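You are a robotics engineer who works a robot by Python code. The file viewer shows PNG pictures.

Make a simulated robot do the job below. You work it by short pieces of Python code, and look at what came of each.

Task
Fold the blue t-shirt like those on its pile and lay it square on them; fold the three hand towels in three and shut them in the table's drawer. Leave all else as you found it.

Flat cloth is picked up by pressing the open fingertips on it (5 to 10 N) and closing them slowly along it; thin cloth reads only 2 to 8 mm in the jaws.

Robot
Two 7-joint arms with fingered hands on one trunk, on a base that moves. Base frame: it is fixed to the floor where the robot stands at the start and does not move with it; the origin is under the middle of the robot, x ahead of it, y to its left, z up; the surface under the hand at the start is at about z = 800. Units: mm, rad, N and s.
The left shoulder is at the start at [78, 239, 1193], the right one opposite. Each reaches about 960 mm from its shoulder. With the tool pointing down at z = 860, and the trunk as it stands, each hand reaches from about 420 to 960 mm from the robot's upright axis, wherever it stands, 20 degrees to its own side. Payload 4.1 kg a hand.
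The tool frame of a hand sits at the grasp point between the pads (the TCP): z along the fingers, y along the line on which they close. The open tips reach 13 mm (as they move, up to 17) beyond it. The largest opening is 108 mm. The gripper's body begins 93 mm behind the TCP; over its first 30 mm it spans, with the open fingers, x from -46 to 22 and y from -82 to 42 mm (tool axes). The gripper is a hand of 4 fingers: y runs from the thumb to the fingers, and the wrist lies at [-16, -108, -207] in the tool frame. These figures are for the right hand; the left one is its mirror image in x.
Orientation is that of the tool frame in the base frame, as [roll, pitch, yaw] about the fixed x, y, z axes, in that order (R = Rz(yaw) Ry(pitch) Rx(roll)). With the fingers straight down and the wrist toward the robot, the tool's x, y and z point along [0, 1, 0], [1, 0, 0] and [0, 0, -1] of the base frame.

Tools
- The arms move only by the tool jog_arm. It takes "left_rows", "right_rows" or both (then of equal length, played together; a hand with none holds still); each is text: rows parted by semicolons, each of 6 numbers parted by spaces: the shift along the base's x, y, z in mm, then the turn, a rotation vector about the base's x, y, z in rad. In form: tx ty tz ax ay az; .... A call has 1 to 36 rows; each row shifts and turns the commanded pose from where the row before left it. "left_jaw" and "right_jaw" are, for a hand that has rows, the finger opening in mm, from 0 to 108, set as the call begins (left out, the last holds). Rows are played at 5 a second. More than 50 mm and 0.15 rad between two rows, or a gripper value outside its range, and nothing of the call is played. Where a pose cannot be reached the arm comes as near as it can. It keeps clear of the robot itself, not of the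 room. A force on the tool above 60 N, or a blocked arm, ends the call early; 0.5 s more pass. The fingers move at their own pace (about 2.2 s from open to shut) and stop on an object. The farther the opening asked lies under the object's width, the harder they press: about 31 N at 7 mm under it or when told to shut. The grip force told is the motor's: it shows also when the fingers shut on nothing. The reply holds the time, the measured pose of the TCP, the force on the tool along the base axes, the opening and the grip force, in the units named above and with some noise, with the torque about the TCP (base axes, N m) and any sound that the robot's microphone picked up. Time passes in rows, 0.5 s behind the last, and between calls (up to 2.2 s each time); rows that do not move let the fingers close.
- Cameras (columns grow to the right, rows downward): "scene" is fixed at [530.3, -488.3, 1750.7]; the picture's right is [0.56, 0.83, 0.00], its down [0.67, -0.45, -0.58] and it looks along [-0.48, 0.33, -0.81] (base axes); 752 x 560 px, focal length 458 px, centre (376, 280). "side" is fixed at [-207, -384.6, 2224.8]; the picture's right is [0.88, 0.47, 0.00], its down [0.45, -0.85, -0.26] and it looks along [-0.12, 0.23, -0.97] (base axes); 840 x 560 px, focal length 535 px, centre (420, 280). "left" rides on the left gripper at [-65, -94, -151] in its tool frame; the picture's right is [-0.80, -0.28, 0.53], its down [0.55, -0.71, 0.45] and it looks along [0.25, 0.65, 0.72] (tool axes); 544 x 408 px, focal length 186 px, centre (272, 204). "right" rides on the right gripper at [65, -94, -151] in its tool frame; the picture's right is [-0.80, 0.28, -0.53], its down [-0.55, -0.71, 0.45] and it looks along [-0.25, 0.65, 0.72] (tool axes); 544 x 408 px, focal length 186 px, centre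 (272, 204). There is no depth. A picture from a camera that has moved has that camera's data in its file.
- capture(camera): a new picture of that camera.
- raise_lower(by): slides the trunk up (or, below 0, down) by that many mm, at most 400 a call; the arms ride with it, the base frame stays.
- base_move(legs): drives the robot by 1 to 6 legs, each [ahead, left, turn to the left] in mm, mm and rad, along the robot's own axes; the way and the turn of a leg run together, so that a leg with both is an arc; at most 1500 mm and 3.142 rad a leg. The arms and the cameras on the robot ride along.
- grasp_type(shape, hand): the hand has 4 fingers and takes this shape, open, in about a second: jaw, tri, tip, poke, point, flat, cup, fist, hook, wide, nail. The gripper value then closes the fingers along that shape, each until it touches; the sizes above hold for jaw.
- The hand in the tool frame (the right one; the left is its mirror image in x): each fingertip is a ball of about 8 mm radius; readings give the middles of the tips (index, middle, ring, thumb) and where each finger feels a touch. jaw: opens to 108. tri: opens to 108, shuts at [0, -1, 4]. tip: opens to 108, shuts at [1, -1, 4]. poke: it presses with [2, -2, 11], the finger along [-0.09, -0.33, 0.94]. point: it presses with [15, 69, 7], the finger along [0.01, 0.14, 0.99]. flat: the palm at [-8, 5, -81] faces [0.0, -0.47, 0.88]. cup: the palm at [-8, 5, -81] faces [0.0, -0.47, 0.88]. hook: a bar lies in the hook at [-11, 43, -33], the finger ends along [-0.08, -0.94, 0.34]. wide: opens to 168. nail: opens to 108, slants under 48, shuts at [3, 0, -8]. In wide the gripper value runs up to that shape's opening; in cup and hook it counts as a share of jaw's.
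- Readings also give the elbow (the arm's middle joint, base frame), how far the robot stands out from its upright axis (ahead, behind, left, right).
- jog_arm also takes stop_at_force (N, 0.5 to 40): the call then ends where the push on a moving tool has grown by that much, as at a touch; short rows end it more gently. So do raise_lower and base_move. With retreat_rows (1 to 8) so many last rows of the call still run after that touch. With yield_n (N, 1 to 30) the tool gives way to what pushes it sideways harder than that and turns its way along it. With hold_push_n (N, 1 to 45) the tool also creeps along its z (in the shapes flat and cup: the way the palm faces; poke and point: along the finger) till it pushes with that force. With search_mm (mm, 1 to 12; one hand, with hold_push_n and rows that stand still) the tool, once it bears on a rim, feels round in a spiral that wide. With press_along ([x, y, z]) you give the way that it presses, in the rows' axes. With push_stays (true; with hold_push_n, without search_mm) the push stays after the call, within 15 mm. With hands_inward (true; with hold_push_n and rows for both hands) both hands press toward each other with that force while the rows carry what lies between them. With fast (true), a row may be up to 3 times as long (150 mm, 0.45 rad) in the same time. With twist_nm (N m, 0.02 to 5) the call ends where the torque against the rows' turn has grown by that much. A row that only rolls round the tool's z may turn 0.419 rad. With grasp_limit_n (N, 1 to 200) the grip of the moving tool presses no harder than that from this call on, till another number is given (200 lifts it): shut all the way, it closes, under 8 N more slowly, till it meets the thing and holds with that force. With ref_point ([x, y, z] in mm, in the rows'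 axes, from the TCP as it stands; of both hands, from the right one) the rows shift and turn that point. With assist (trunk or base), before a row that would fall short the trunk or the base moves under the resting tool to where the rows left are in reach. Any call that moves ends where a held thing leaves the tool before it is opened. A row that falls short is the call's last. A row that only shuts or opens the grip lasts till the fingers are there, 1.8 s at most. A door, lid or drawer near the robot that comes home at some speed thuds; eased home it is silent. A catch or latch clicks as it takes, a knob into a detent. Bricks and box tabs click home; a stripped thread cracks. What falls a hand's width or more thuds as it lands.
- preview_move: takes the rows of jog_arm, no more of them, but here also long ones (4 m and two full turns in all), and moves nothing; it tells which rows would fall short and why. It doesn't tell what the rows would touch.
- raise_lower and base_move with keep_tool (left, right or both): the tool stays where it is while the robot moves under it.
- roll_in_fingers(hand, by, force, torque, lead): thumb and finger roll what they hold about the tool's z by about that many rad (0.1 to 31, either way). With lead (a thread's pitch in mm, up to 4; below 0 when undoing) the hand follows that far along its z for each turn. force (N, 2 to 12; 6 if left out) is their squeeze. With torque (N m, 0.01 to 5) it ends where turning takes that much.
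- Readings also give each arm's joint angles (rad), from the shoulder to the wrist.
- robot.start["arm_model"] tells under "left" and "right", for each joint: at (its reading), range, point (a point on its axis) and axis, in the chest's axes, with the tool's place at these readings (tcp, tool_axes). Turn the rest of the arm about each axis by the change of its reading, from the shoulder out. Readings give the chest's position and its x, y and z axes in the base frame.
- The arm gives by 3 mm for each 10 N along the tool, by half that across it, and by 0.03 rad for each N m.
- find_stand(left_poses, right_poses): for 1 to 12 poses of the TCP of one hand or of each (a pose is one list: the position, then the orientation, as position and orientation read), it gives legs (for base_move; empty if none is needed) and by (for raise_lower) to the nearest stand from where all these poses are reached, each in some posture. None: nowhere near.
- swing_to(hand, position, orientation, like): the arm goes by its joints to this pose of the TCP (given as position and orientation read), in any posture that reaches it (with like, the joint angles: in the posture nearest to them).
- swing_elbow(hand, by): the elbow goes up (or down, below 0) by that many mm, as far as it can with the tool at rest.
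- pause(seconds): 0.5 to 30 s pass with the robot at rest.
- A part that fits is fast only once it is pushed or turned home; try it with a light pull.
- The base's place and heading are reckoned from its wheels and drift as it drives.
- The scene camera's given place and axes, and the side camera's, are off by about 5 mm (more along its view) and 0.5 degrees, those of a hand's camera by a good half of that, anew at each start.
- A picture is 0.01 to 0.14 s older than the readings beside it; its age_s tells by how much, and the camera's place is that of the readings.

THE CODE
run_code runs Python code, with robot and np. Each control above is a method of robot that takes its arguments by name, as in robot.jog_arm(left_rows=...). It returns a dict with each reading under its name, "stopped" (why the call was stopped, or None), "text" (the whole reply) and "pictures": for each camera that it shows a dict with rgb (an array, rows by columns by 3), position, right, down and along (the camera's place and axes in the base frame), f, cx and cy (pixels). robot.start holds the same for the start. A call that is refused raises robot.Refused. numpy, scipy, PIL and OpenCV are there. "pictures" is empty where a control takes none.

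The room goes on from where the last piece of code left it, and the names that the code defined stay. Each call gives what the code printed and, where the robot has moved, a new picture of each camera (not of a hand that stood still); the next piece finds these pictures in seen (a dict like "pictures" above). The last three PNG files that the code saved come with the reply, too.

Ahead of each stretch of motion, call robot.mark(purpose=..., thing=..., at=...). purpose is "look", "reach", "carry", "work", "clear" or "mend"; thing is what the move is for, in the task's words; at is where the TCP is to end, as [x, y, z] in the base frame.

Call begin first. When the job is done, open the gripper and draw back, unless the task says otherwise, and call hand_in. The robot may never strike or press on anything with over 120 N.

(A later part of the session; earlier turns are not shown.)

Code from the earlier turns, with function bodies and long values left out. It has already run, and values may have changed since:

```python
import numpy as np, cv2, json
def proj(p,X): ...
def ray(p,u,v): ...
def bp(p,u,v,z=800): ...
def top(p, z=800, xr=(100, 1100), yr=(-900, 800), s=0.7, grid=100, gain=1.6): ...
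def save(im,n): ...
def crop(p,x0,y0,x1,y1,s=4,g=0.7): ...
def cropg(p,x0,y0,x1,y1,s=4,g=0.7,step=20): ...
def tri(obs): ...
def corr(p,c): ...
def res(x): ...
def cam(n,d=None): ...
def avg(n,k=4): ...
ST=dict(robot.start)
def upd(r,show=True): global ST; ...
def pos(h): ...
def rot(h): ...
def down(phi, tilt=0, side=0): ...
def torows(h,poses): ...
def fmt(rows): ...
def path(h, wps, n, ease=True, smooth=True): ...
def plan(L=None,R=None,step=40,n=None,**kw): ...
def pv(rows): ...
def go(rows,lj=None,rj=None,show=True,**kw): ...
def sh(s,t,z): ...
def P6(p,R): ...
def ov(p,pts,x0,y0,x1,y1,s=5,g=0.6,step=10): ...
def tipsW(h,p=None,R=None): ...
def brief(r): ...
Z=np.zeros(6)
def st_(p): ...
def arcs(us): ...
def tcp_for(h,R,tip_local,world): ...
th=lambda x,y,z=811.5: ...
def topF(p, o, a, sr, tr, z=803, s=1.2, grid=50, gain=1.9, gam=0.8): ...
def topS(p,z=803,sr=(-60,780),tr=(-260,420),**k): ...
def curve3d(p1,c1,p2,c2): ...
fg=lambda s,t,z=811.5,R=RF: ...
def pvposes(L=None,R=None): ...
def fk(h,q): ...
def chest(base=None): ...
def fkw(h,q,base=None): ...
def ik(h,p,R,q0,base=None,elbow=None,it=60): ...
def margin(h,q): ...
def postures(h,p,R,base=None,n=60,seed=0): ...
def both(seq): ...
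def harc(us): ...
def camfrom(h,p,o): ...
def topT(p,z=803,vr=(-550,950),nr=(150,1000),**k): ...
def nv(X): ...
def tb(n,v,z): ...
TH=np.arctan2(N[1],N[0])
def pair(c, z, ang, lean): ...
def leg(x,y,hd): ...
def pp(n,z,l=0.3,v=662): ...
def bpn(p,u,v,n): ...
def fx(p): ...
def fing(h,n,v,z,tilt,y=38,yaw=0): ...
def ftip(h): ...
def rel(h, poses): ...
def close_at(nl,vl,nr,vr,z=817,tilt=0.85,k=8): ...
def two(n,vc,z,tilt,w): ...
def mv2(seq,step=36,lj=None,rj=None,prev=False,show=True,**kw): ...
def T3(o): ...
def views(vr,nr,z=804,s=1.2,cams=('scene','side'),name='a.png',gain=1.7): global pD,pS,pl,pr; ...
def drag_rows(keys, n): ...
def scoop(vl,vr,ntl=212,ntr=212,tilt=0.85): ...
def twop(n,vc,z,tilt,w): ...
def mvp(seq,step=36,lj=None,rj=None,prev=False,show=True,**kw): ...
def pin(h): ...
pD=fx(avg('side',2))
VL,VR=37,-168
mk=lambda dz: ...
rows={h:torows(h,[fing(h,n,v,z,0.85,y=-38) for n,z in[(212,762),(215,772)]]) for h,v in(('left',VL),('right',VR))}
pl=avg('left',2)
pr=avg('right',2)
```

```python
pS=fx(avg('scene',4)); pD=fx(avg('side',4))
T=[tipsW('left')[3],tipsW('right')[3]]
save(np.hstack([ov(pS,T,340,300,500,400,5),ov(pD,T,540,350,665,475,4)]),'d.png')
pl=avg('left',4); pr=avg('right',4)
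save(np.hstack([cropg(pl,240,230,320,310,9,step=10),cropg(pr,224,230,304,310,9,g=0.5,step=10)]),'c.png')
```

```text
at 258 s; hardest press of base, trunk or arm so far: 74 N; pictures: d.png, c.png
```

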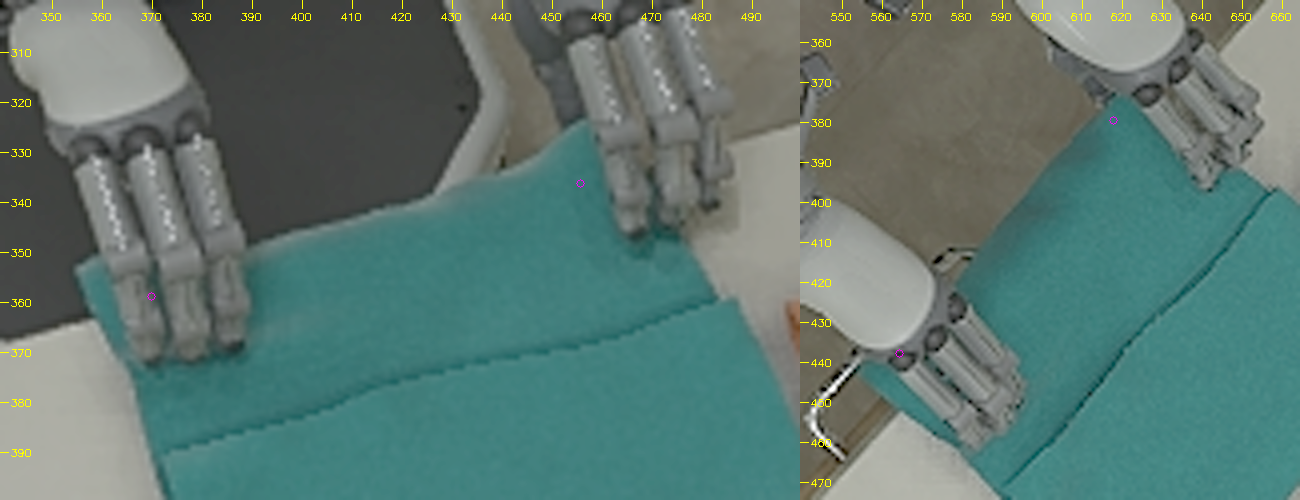

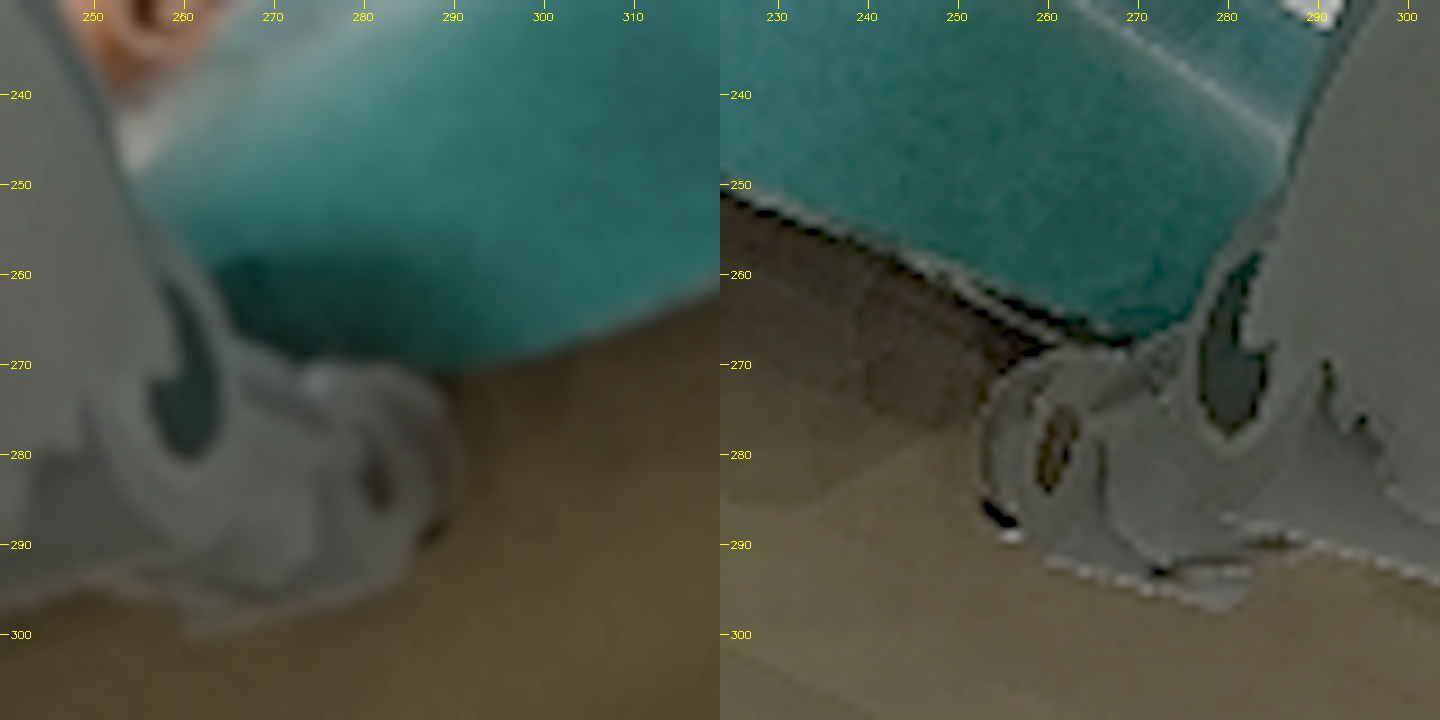

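```python
th=[(214,775,36),(213,778,33),(212,781,30),(211,785,27),(210,789,24),(209,793,21),(208,797,18),(207,800,15),(206,803,12),(206,805,8.5)]
rows={h:torows(h,[fing(h,n,v,z,0.85,y=-y) for n,z,y in th])+[Z]*2 for h,v in(('left',VL),('right',VR))}
r=go(rows,lj=0,rj=0)
print(nv(pos('left')),nv(pos('right')),ST['left_fingertips'],ST['right_fingertips'])
views((-300,200),(150,520),s=1.5,name='d.png',z=807)
pl=avg('left',2); pr=avg('right',2)
save(np.hstack([cropg(pr,0,10,160,160,4,g=0.5),cropg(pl,384,10,544,160,4)]),'c.png')
```

```text
L p [210.2, -28.0, 814.0] o [2.293, -0.002, 1.265] F [1.6, -1.6, 0.2] w 0.0 g 31.7 el [38.0, 325.0, 1061.0]
 R p [148.6, -222.7, 814.2] o [2.292, 0.003, 1.261] F [-1.2, 1.6, -3.2] w 0.0 g 31.3 el [-204.0, -413.0, 1053.0]
 t 261.3 base [-225.8, -2.5, -0.309] chest z 1402.1 {'left_mean force': [1.74, -1.54, 0.15], 'right_mean force': [-1.19, 1.52, -3.2], 'hardest press of base, trunk or arm so far': '74 N', 'stops so far': 1}
[209.  37. 814.] [ 209. -167.  814.] [[-8.5, 1.0, 4.9], [9.8, 3.1, 4.8], [28.5, 1.3, 0.8], [-0.8, -13.8, 3.9]] [[8.8, 1.8, 4.3], [-9.5, 2.7, 5.3], [-27.3, 1.4, 0.9], [0.3, -12.5, 5.3]]
at 262 s; hardest press of base, trunk or arm so far: 74 N; pictures: scene, right, left, side, d.png, c.png
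```

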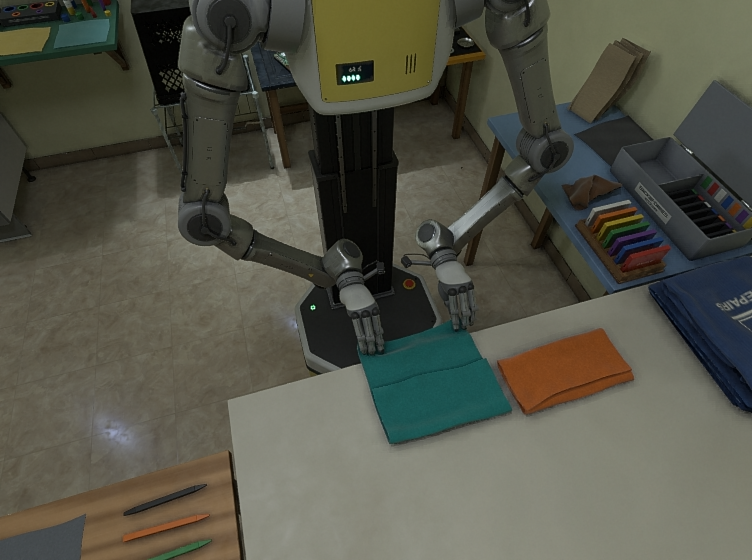

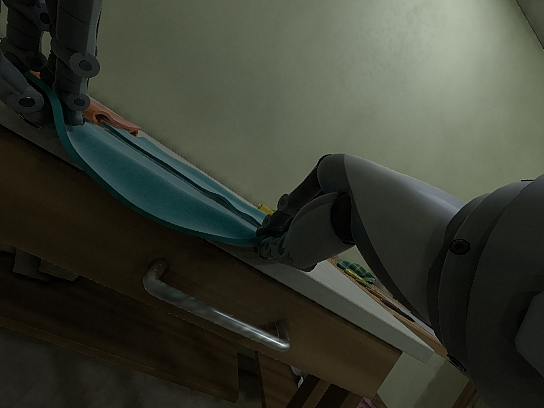

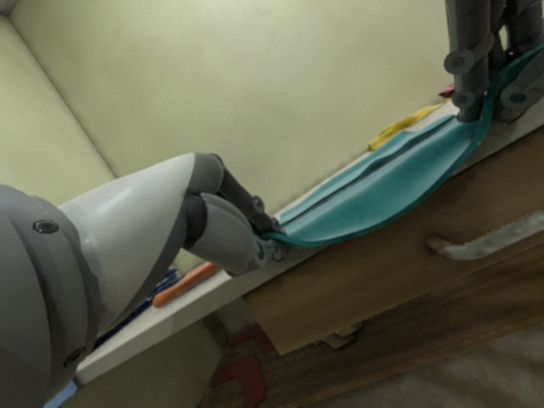

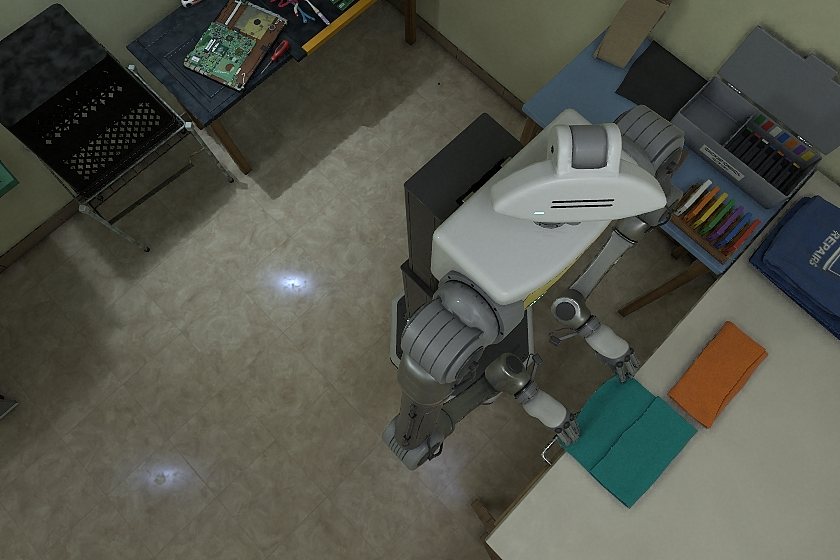

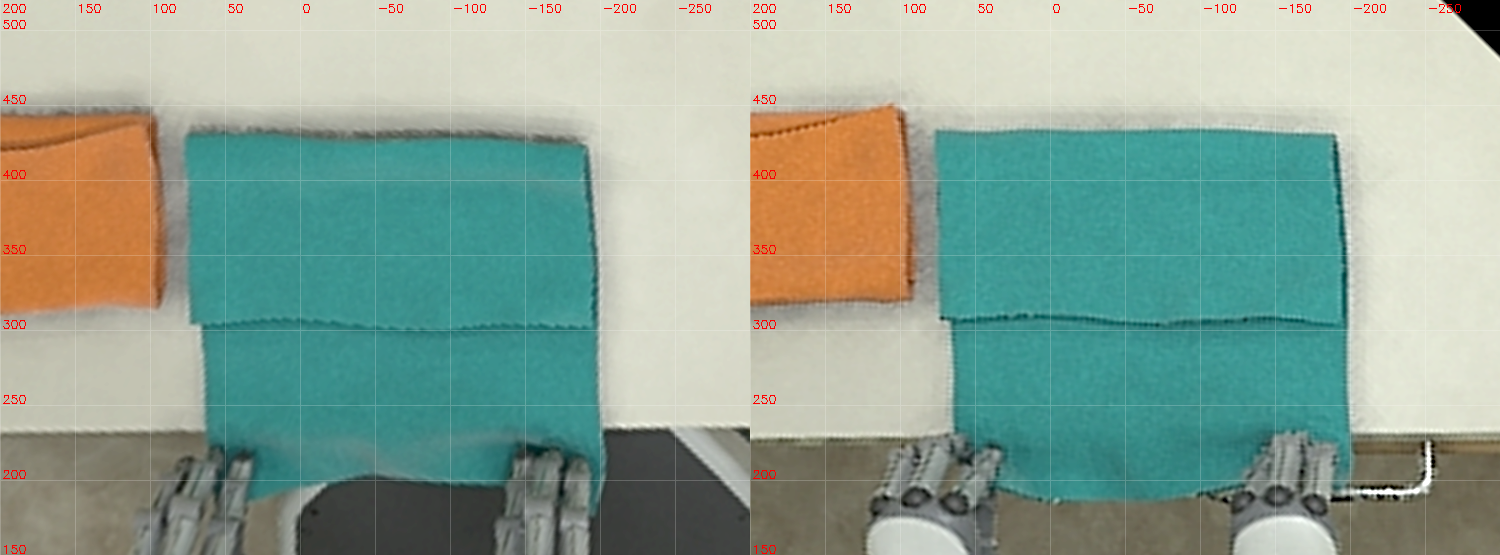

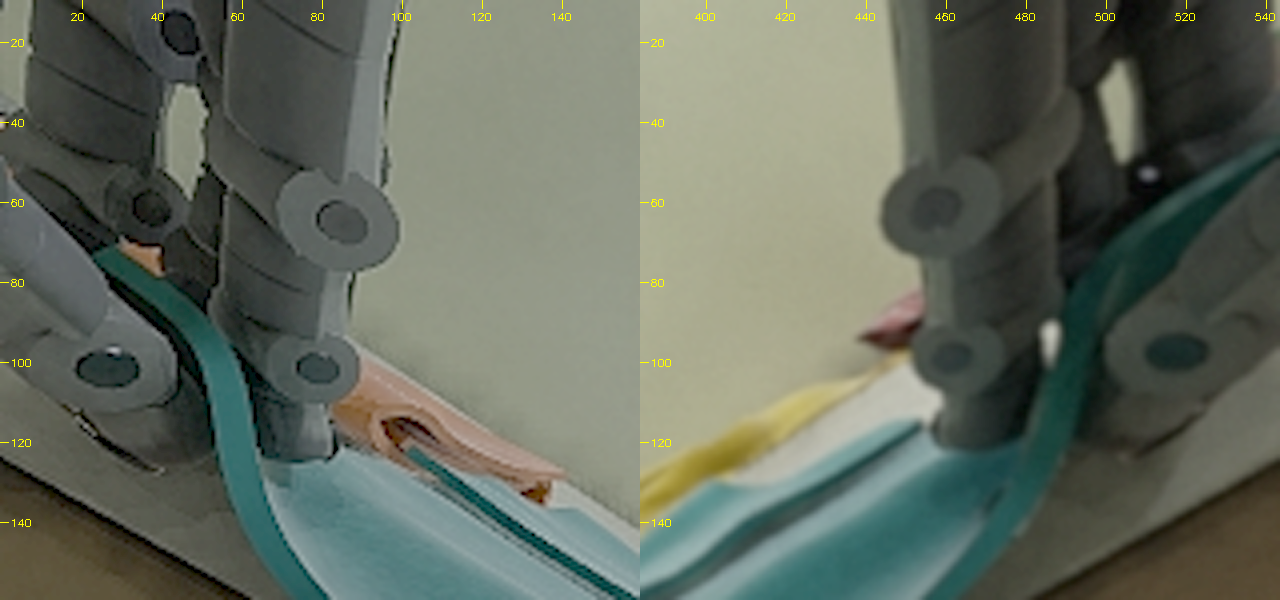

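```python
seq=[(230,-64,858,0.6,209),(288,-62,884,0.2,212),(344,-61,869,-0.25,212),(378,-60,837,-0.55,212)]
P=[two(*s) for s in seq]; rows=plan(L=[p[0] for p in P],R=[p[1] for p in P],step=32)
print(len(rows['left']),robot.preview_move(**{h+'_rows':fmt(v) for h,v in rows.items()})['text'][:100])
robot.mark(purpose='work',thing='teal hand towel, second fold',at=P[-1][0][0].round().tolist())
r=go(rows)
views((-300,200),(200,520),s=1.5,name='d.png',z=812)
pl=avg('left',2); pr=avg('right',2)
save(np.hstack([cropg(pl,200,60,544,360,2),cropg(pr,0,60,344,360,2,g=0.5)]),'c.png')
```

```text
16 every row is in reach
left fingertips at the last pose, as now bent (base frame): [[370.0, -81.0, 83
 L p [375.6, -71.4, 836.7] o [-2.592, 0.006, 1.259] F [1.2, -1.3, -1.4] w 0.0 g 30.9 el [235.0, 227.0, 1181.0]
 R p [310.1, -273.5, 836.9] o [-2.594, -0.003, 1.267] F [-0.1, 0.6, -1.1] w 0.0 g 31.4 el [15.0, -434.0, 1159.0]
 t 267.3 base [-225.8, -2.6, -0.309] chest z 1402.4 {'hardest press of base, trunk or arm so far': '74 N', 'stops so far': 1}
at 268 s; hardest press of base, trunk or arm so far: 74 N; pictures: scene, right, left, side, d.png, c.png
```

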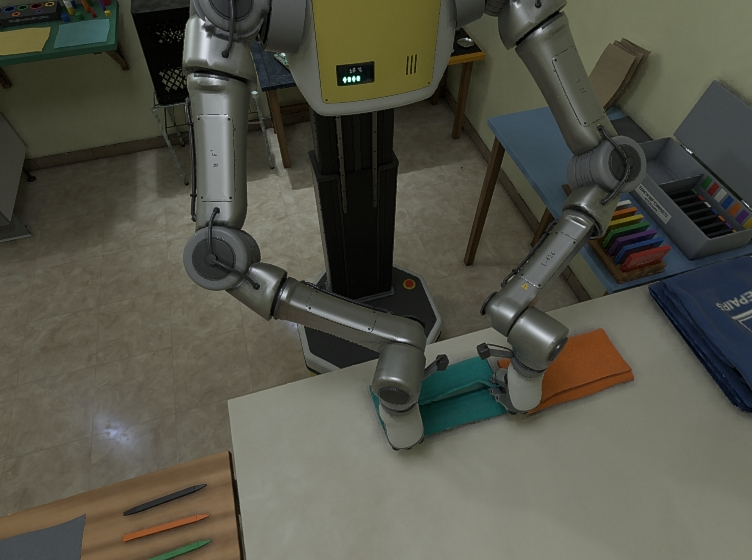

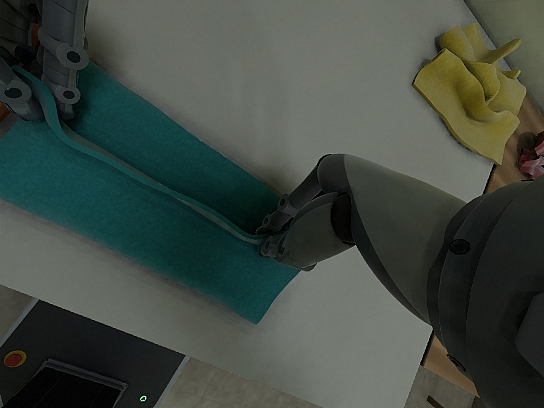

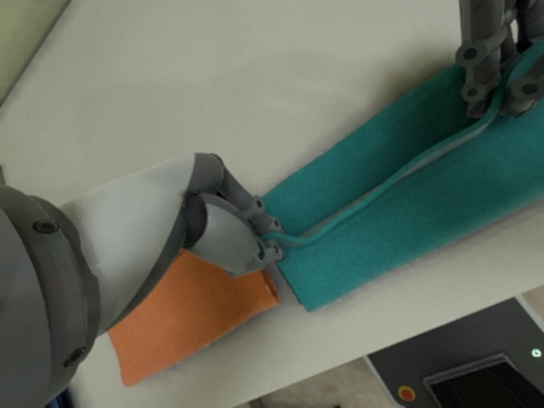

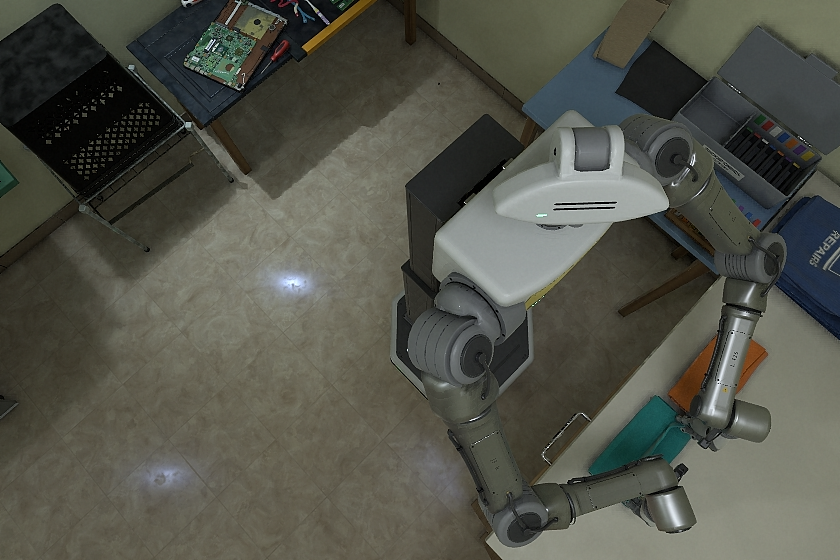

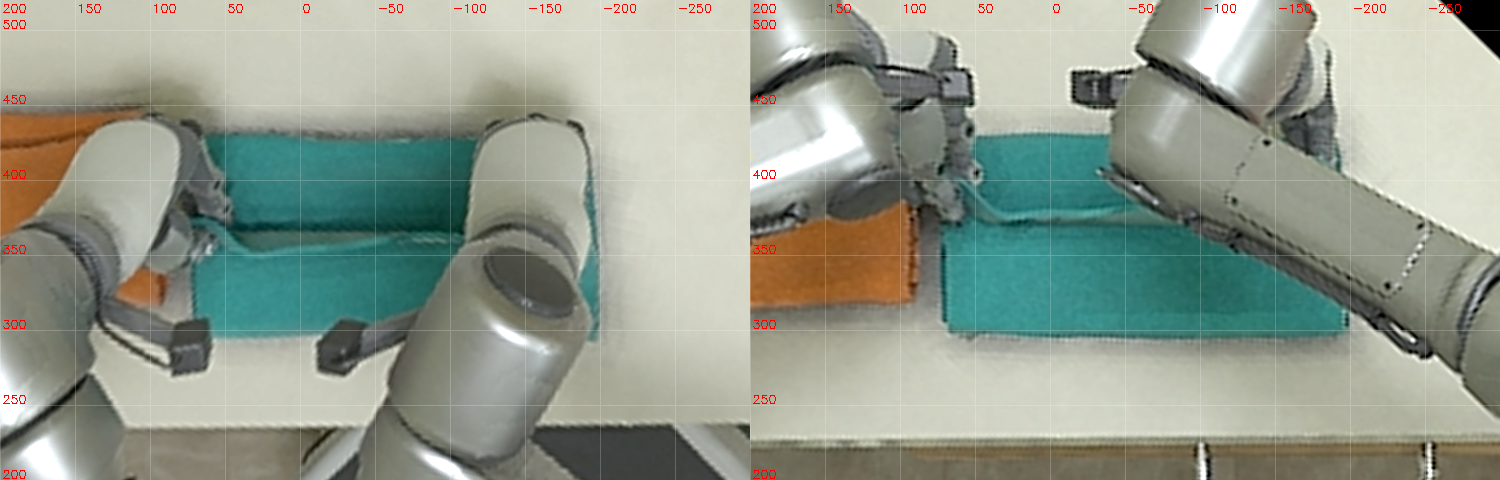

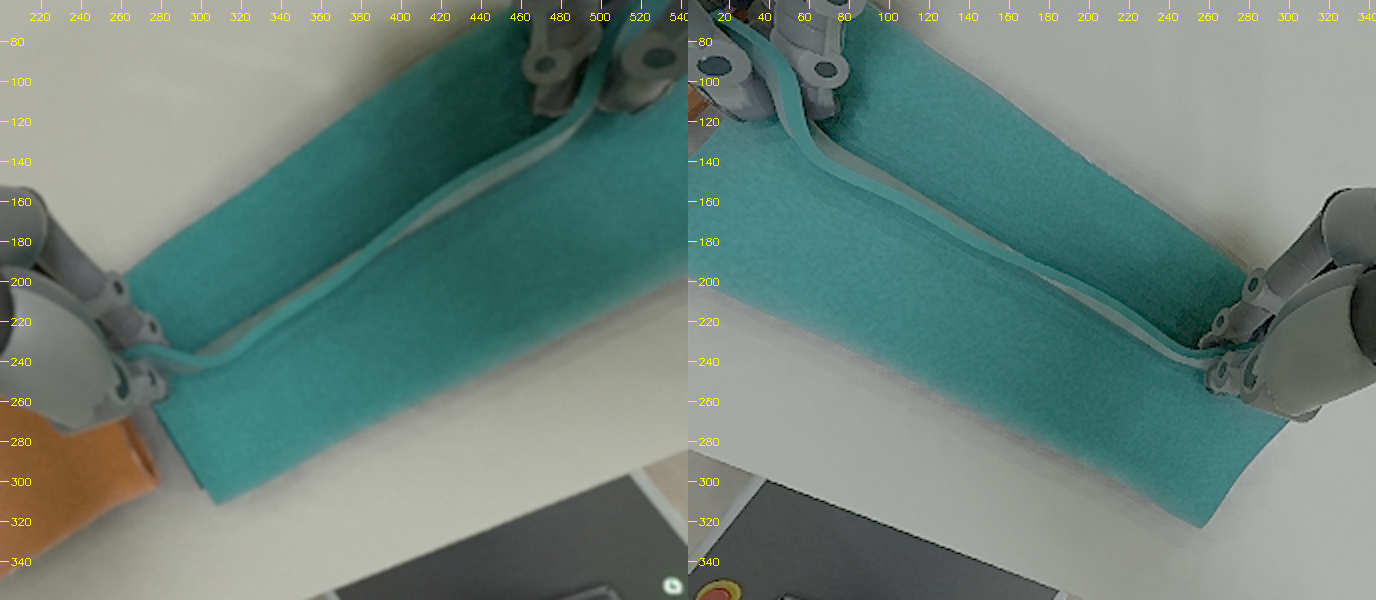

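```python
seq=[(381,-60,839,-0.65,212),(384,-60,842,-0.75,212),(388,-60,845,-0.78,212),(396,-60,847,-0.78,212),(407,-60,849,-0.76,212),(420,-60,852,-0.72,212),(434,-61,858,-0.66,212),(447,-63,872,-0.57,212),(456,-66,894,-0.46,212),(461,-70,918,-0.34,212),(463,-73,938,-0.23,212),(463,-75,948,-0.15,212)]
P=[two(*s) for s in seq]
rows={'left':torows('left',[p[0] for p in P]),'right':torows('right',[p[1] for p in P])}
print(robot.preview_move(**{h+'_rows':fmt(v) for h,v in rows.items()})['text'][:300])
print(robot.start.get('stands out'))
save(np.hstack([cropg(pS,280,240,460,400,4),cropg(pD,380,270,560,430,4)]),'c.png')
```

```text
every row is in reach
left fingertips at the last pose, as now bent (base frame): [[447.0, -121.0, 944.0], [453.0, -103.0, 943.0], [459.0, -85.0, 948.0], [438.0, -108.0, 947.0]]
right fingertips at the last pose, as now bent (base frame): [[393.0, -305.0, 942.0], [384.0, -326.0, 942.0], [378.0, -339
[610.0, 290.0, 300.0, 680.0]
at 268 s; hardest press of base, trunk or arm so far: 74 N; pictures: scene, side, c.png
```

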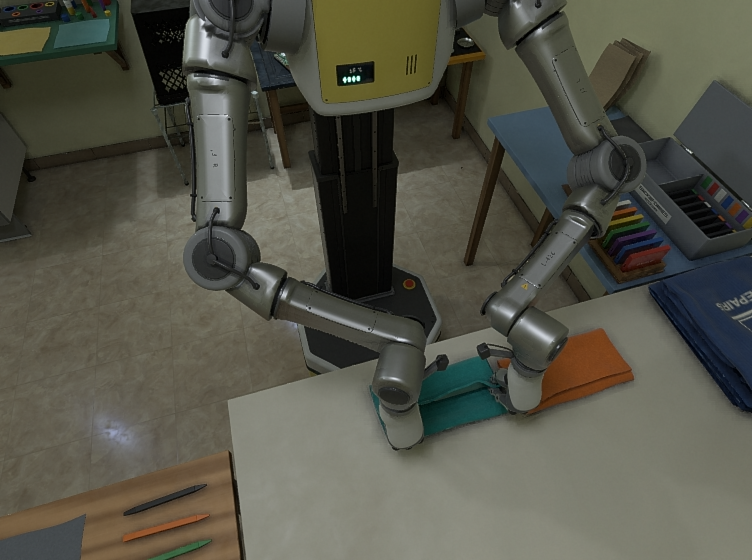

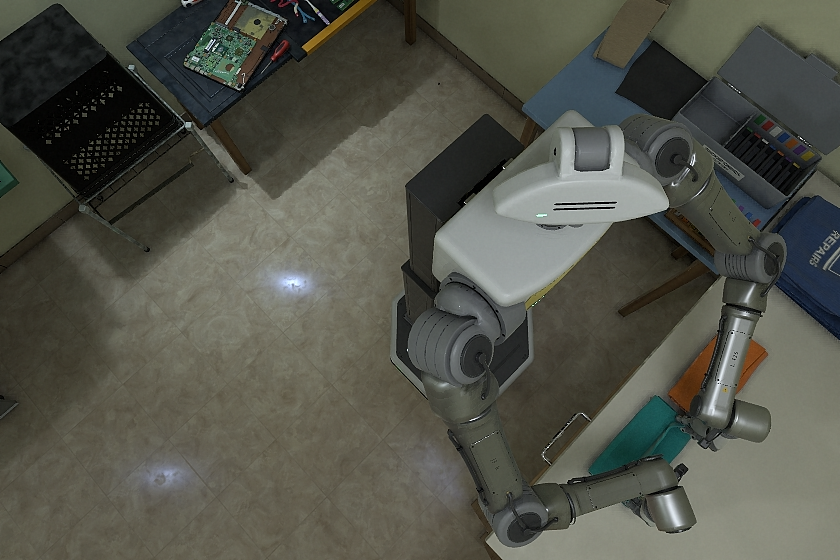

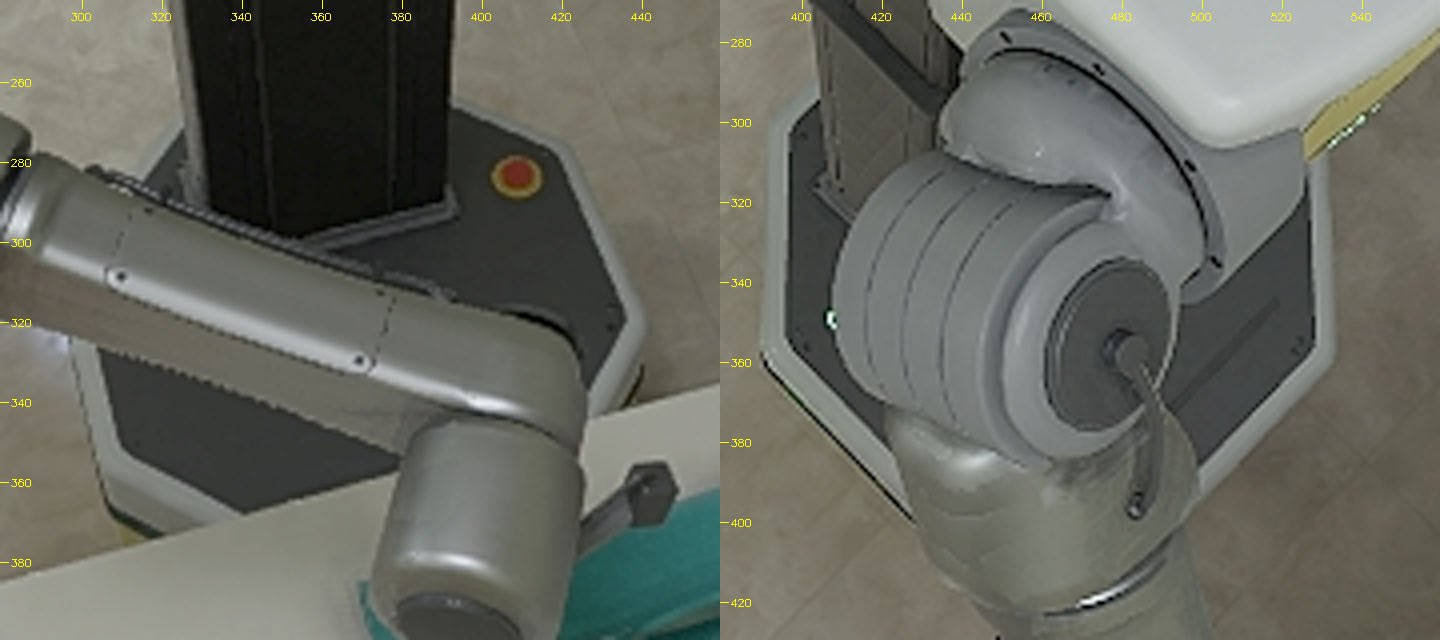

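```python
robot.mark(purpose='clear',thing='teal hand towel',at=P[-1][0][0].round().tolist())
r=go(rows,lj=36,rj=36)
pl=avg('left',2); pr=avg('right',2)
views((-300,200),(200,520),s=1.5,name='d.png',z=815)
```

```text
L p [449.1, -111.8, 948.8] o [-2.993, 0.002, 1.266] F [0.5, -1.0, -0.8] w 38.4 g 0.1 el [256.0, 245.0, 1216.0]
 R p [385.1, -313.3, 947.6] o [-2.988, 0.002, 1.259] F [0.0, -0.3, -0.1] w 36.7 g 0.0 el [11.0, -478.0, 1193.0]
 t 271.1 base [-225.9, -2.5, -0.309] chest z 1401.9 {'hardest press of base, trunk or arm so far': '74 N', 'stops so far': 1}
at 271 s; hardest press of base, trunk or arm so far: 74 N; pictures: scene, right, left, side, d.png
```

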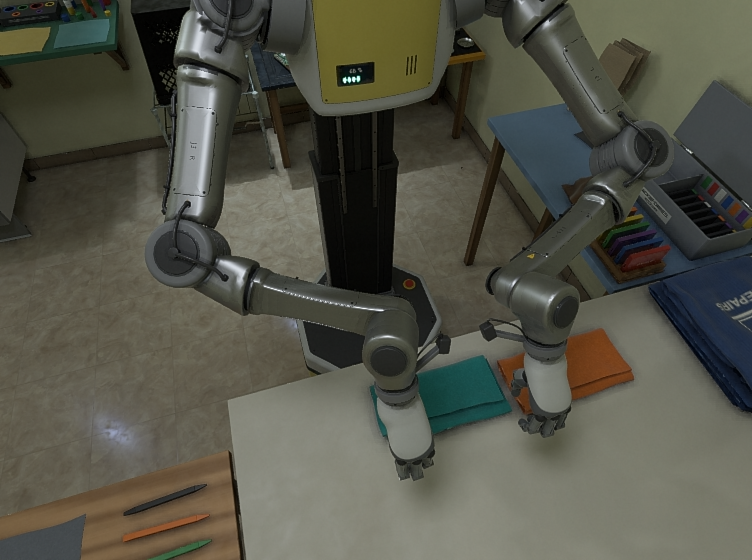

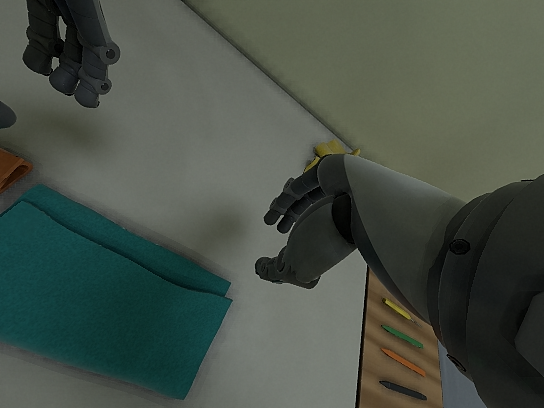

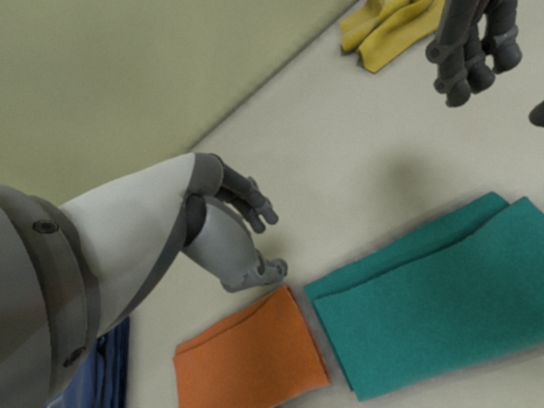

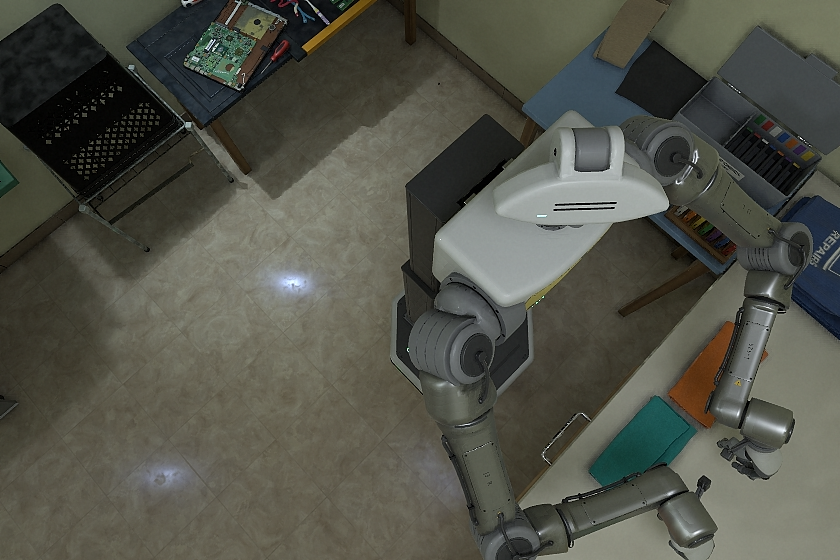

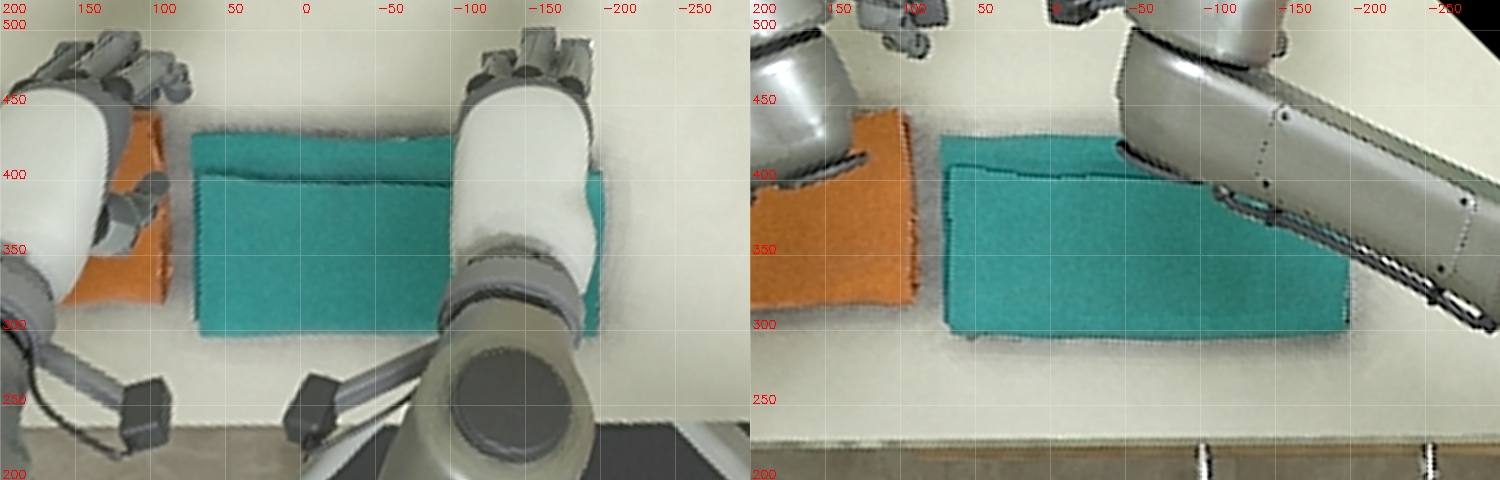

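```python
B=tb(-75,-362,0)
robot.mark(purpose='reach',thing='yellow hand towel',at=tb(602,-256,948).round().tolist())
r=upd(robot.base_move(legs=[leg(B[0],B[1],TH)]))
print(nv(pos('left')),nv(pos('right')))
pl=avg('left',3); pr=avg('right',3)
save(np.hstack([topT(pl,z=804,vr=(-570,-170),nr=(640,1000),s=2,gain=1.5),topT(pr,z=804,vr=(-570,-170),nr=(640,1000),s=2,gain=2.0)]),'c.png')
```

```text
L p [495.4, -425.3, 948.6] o [-2.993, 0.002, 1.267] F [-0.5, -1.5, -1.0] w 38.4 g 0.1 el [302.0, -69.0, 1216.0]
 R p [431.3, -627.0, 947.0] o [-2.991, -0.002, 1.262] F [-0.4, 0.9, -1.2] w 36.7 g 0.0 el [57.0, -793.0, 1192.0]
 t 273.9 base [-182.9, -321.2, -0.308] chest z 1401.9 {'hardest press of base, trunk or arm so far': '74 N', 'stops so far': 1}
[ 601. -255.  949.] [ 602. -466.  947.]
at 274 s; hardest press of base, trunk or arm so far: 74 N; pictures: scene, right, left, side, c.png
```

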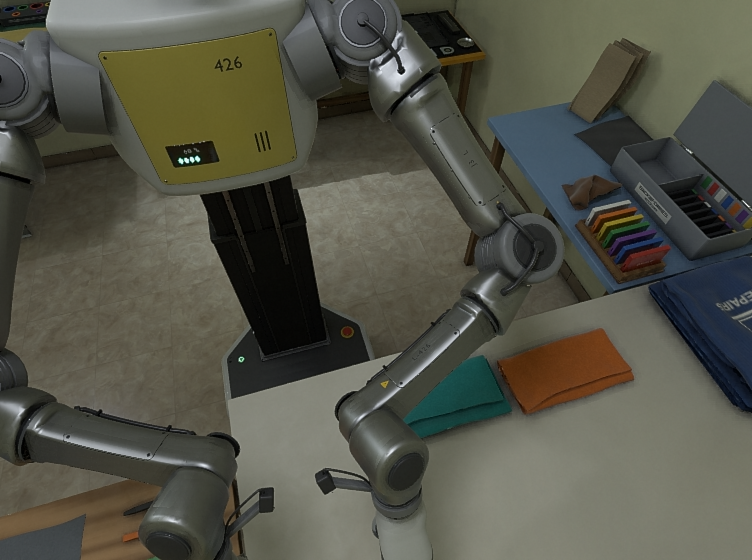

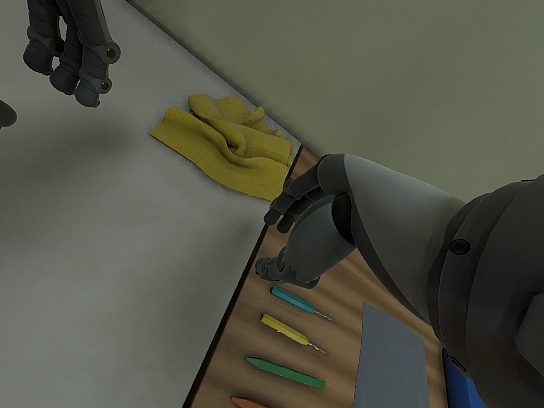

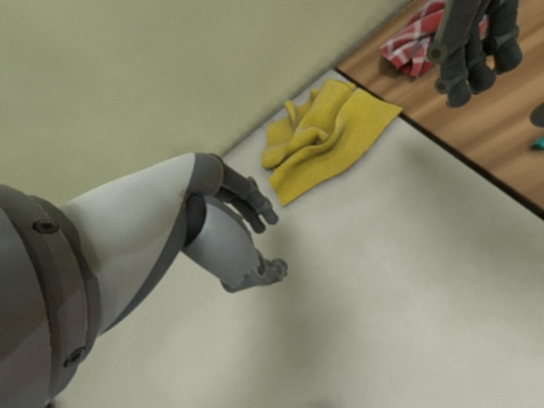

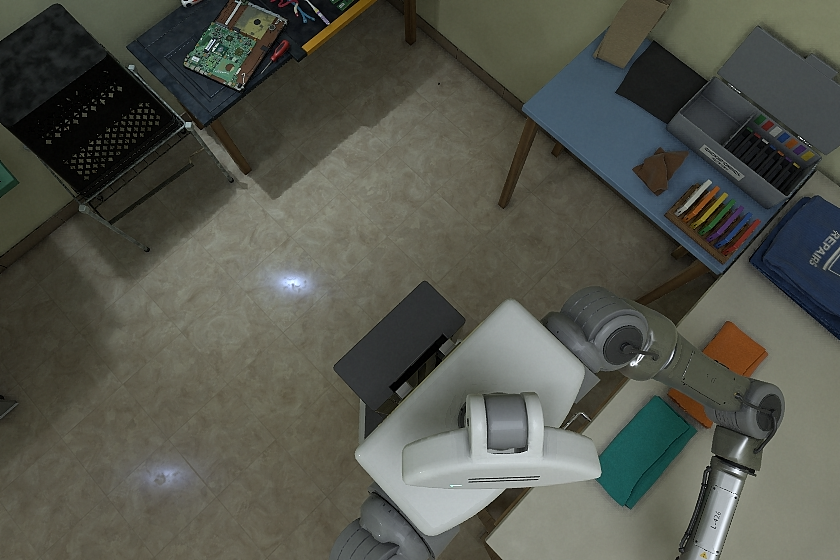

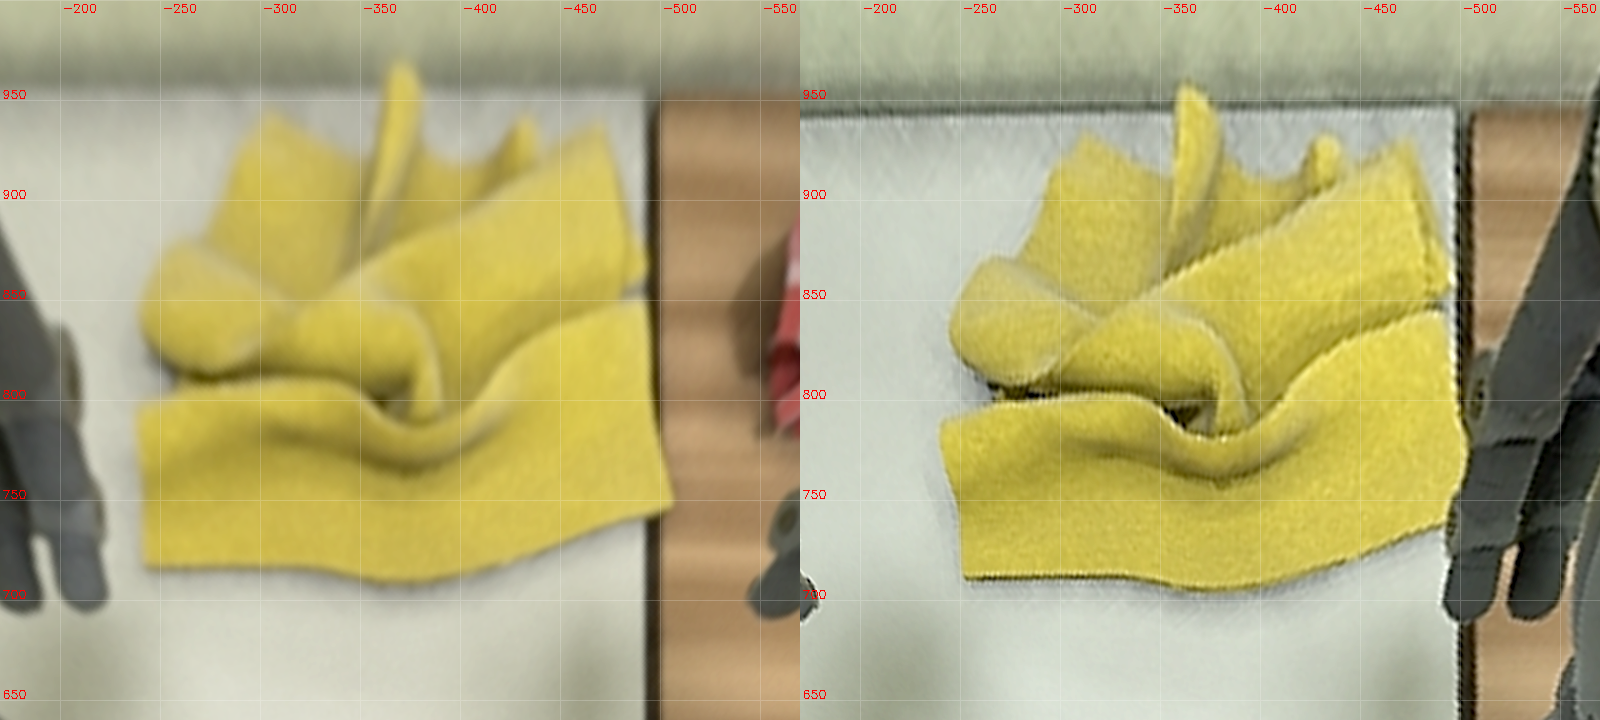

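```python
KL=(748,-280); KR=(769,-470)
robot.mark(purpose='reach',thing='yellow hand towel, near corners',at=fing('left',*KL,811,-0.15)[0].round().tolist())
r=upd(robot.raise_lower(by=-85))
L=[fing('left',KL[0]-22,KL[1],845,-0.15),fing('left',*KL,822,-0.15)]
R=[fing('right',KR[0]-22,KR[1],845,-0.15,yaw=0.17),fing('right',*KR,822,-0.15,yaw=0.2)]
rows=plan(L=L,R=R,step=30)
print(robot.preview_move(**{h+'_rows':fmt(v+[np.r_[0,0,-14,0,0,0]]) for h,v in rows.items()})['text'][:500])
```

```text
L p [495.4, -424.8, 864.7] o [-2.993, 0.002, 1.267] F [1.1, -0.6, -1.4] w 38.4 g 0.1 el [302.0, -69.0, 1132.0]
 R p [431.0, -626.9, 862.7] o [-2.992, -0.002, 1.26] F [0.0, 0.4, -1.2] w 36.7 g 0.1 el [57.0, -793.0, 1108.0]
 t 275.5 base [-182.9, -321.1, -0.308] chest z 1317.7 {'hardest press of base, trunk or arm so far': '74 N', 'stops so far': 1}
every row is in reach
left fingertips at the last pose, as now bent (base frame): [[613.0, -500.0, 809.0], [618.0, -482.0, 809.0], [625.0, -465.0, 813.0], [567.0, -474.0, 818.0]]
right fingertips at the last pose, as now bent (base frame): [[580.0, -672.0, 810.0], [578.0, -691.0, 810.0], [576.0, -709.0, 814.0], [527.0, -677.0, 818.0]]
at 275 s; hardest press of base, trunk or arm so far: 74 N; pictures: scene, right, left, side
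```

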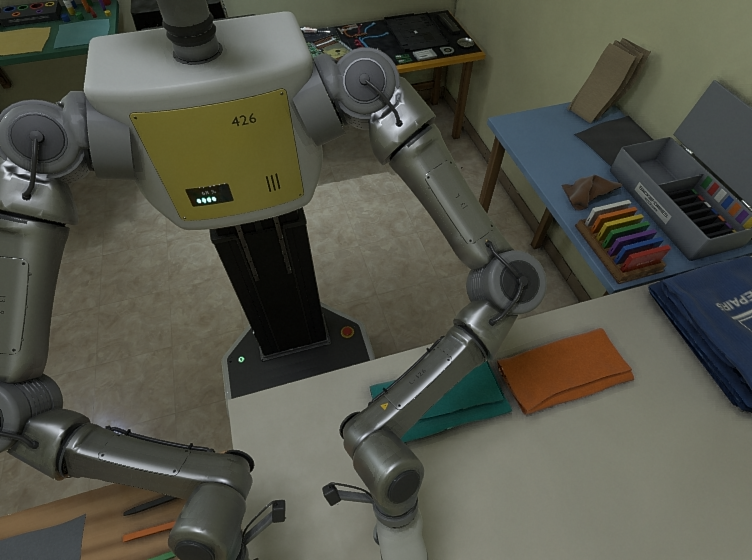

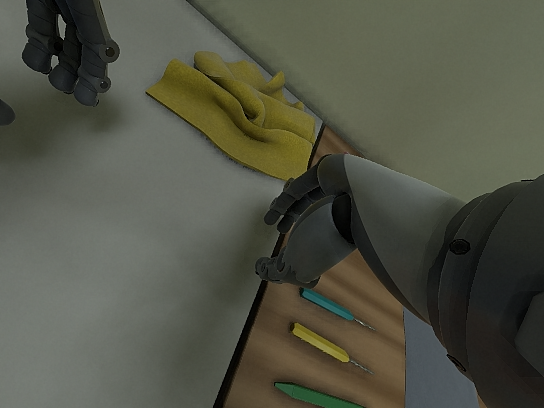

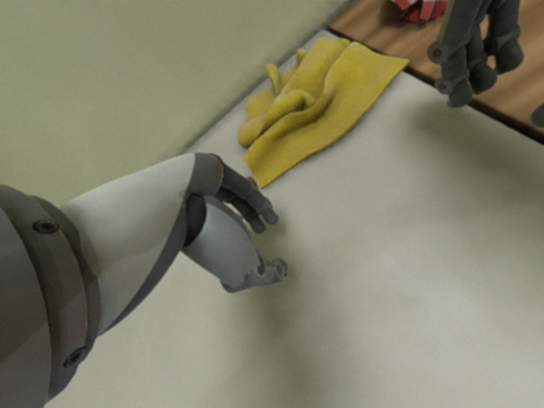

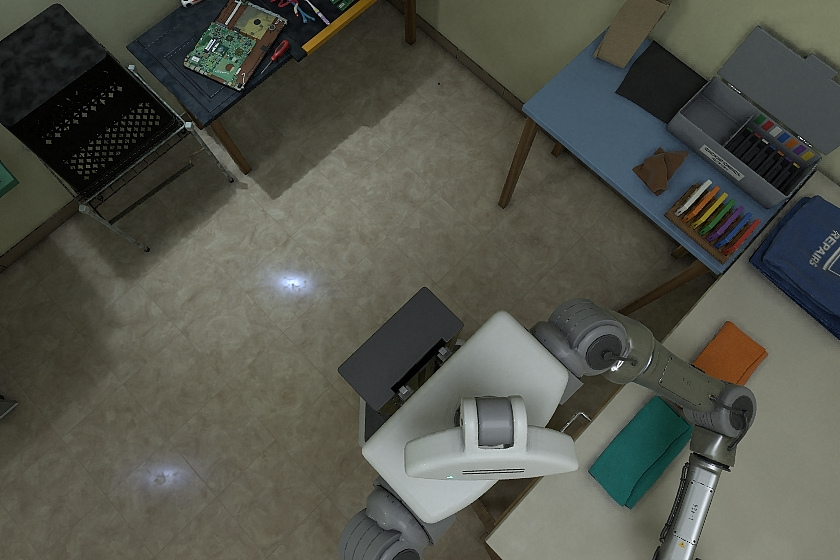

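```python
r=go(rows,lj=60,rj=60)
rows=plan(L=[fing('left',*KL,808,-0.15)],R=[fing('right',*KR,808,-0.15,yaw=0.2)],n=3,ease=False)
r=go(rows,stop_at_force=5)
print(ftip('left'),ftip('right'))
pl=avg('left',2); pr=avg('right',2)
save(np.hstack([topT(pl,z=804,vr=(-540,-220),nr=(660,880),s=2.5,gain=1.5),topT(pr,z=804,vr=(-540,-220),nr=(660,880),s=2.5,gain=2.1)]),'c.png')
```

```text
L p [592.2, -484.1, 831.0] o [-2.992, 0.002, 1.267] F [-0.3, -0.9, -1.1] w 57.5 g 0.0 el [303.0, -193.0, 1141.0]
 R p [554.2, -678.3, 831.5] o [-2.986, 0.0, 1.466] F [-0.3, 0.0, -1.4] w 58.1 g 0.0 el [143.0, -706.0, 1147.0]
 t 277.2 base [-182.9, -321.1, -0.308] chest z 1317.7 {'hardest press of base, trunk or arm so far': '74 N', 'stops so far': 1}
STOPPED: stopped in row 3 (right hand): the force on the tool changed by as much as was asked; the commanded pose now lies on the row's line, as far along as t
 L p [593.0, -483.2, 820.8] o [-2.995, 0.002, 1.257] F [-0.1, 0.4, 3.6] w 58.8 g 0.0 el [300.0, -197.0, 1136.0]
 R p [554.0, -677.6, 820.6] o [-3.004, 0.003, 1.465] F [-0.5, -0.7, 2.1] w 59.8 g 0.1 el [141.0, -701.0, 1140.0]
 t 278.6 base [-182.9, -321.1, -0.308] chest z 1317.6 {'hardest press of base, trunk or arm so far': '74 N', 'stops so far': 1}
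[ 748. -280.  811.] [ 769. -471.  812.]
at 279 s; hardest press of base, trunk or arm so far: 74 N; pictures: scene, right, left, side, c.png
```

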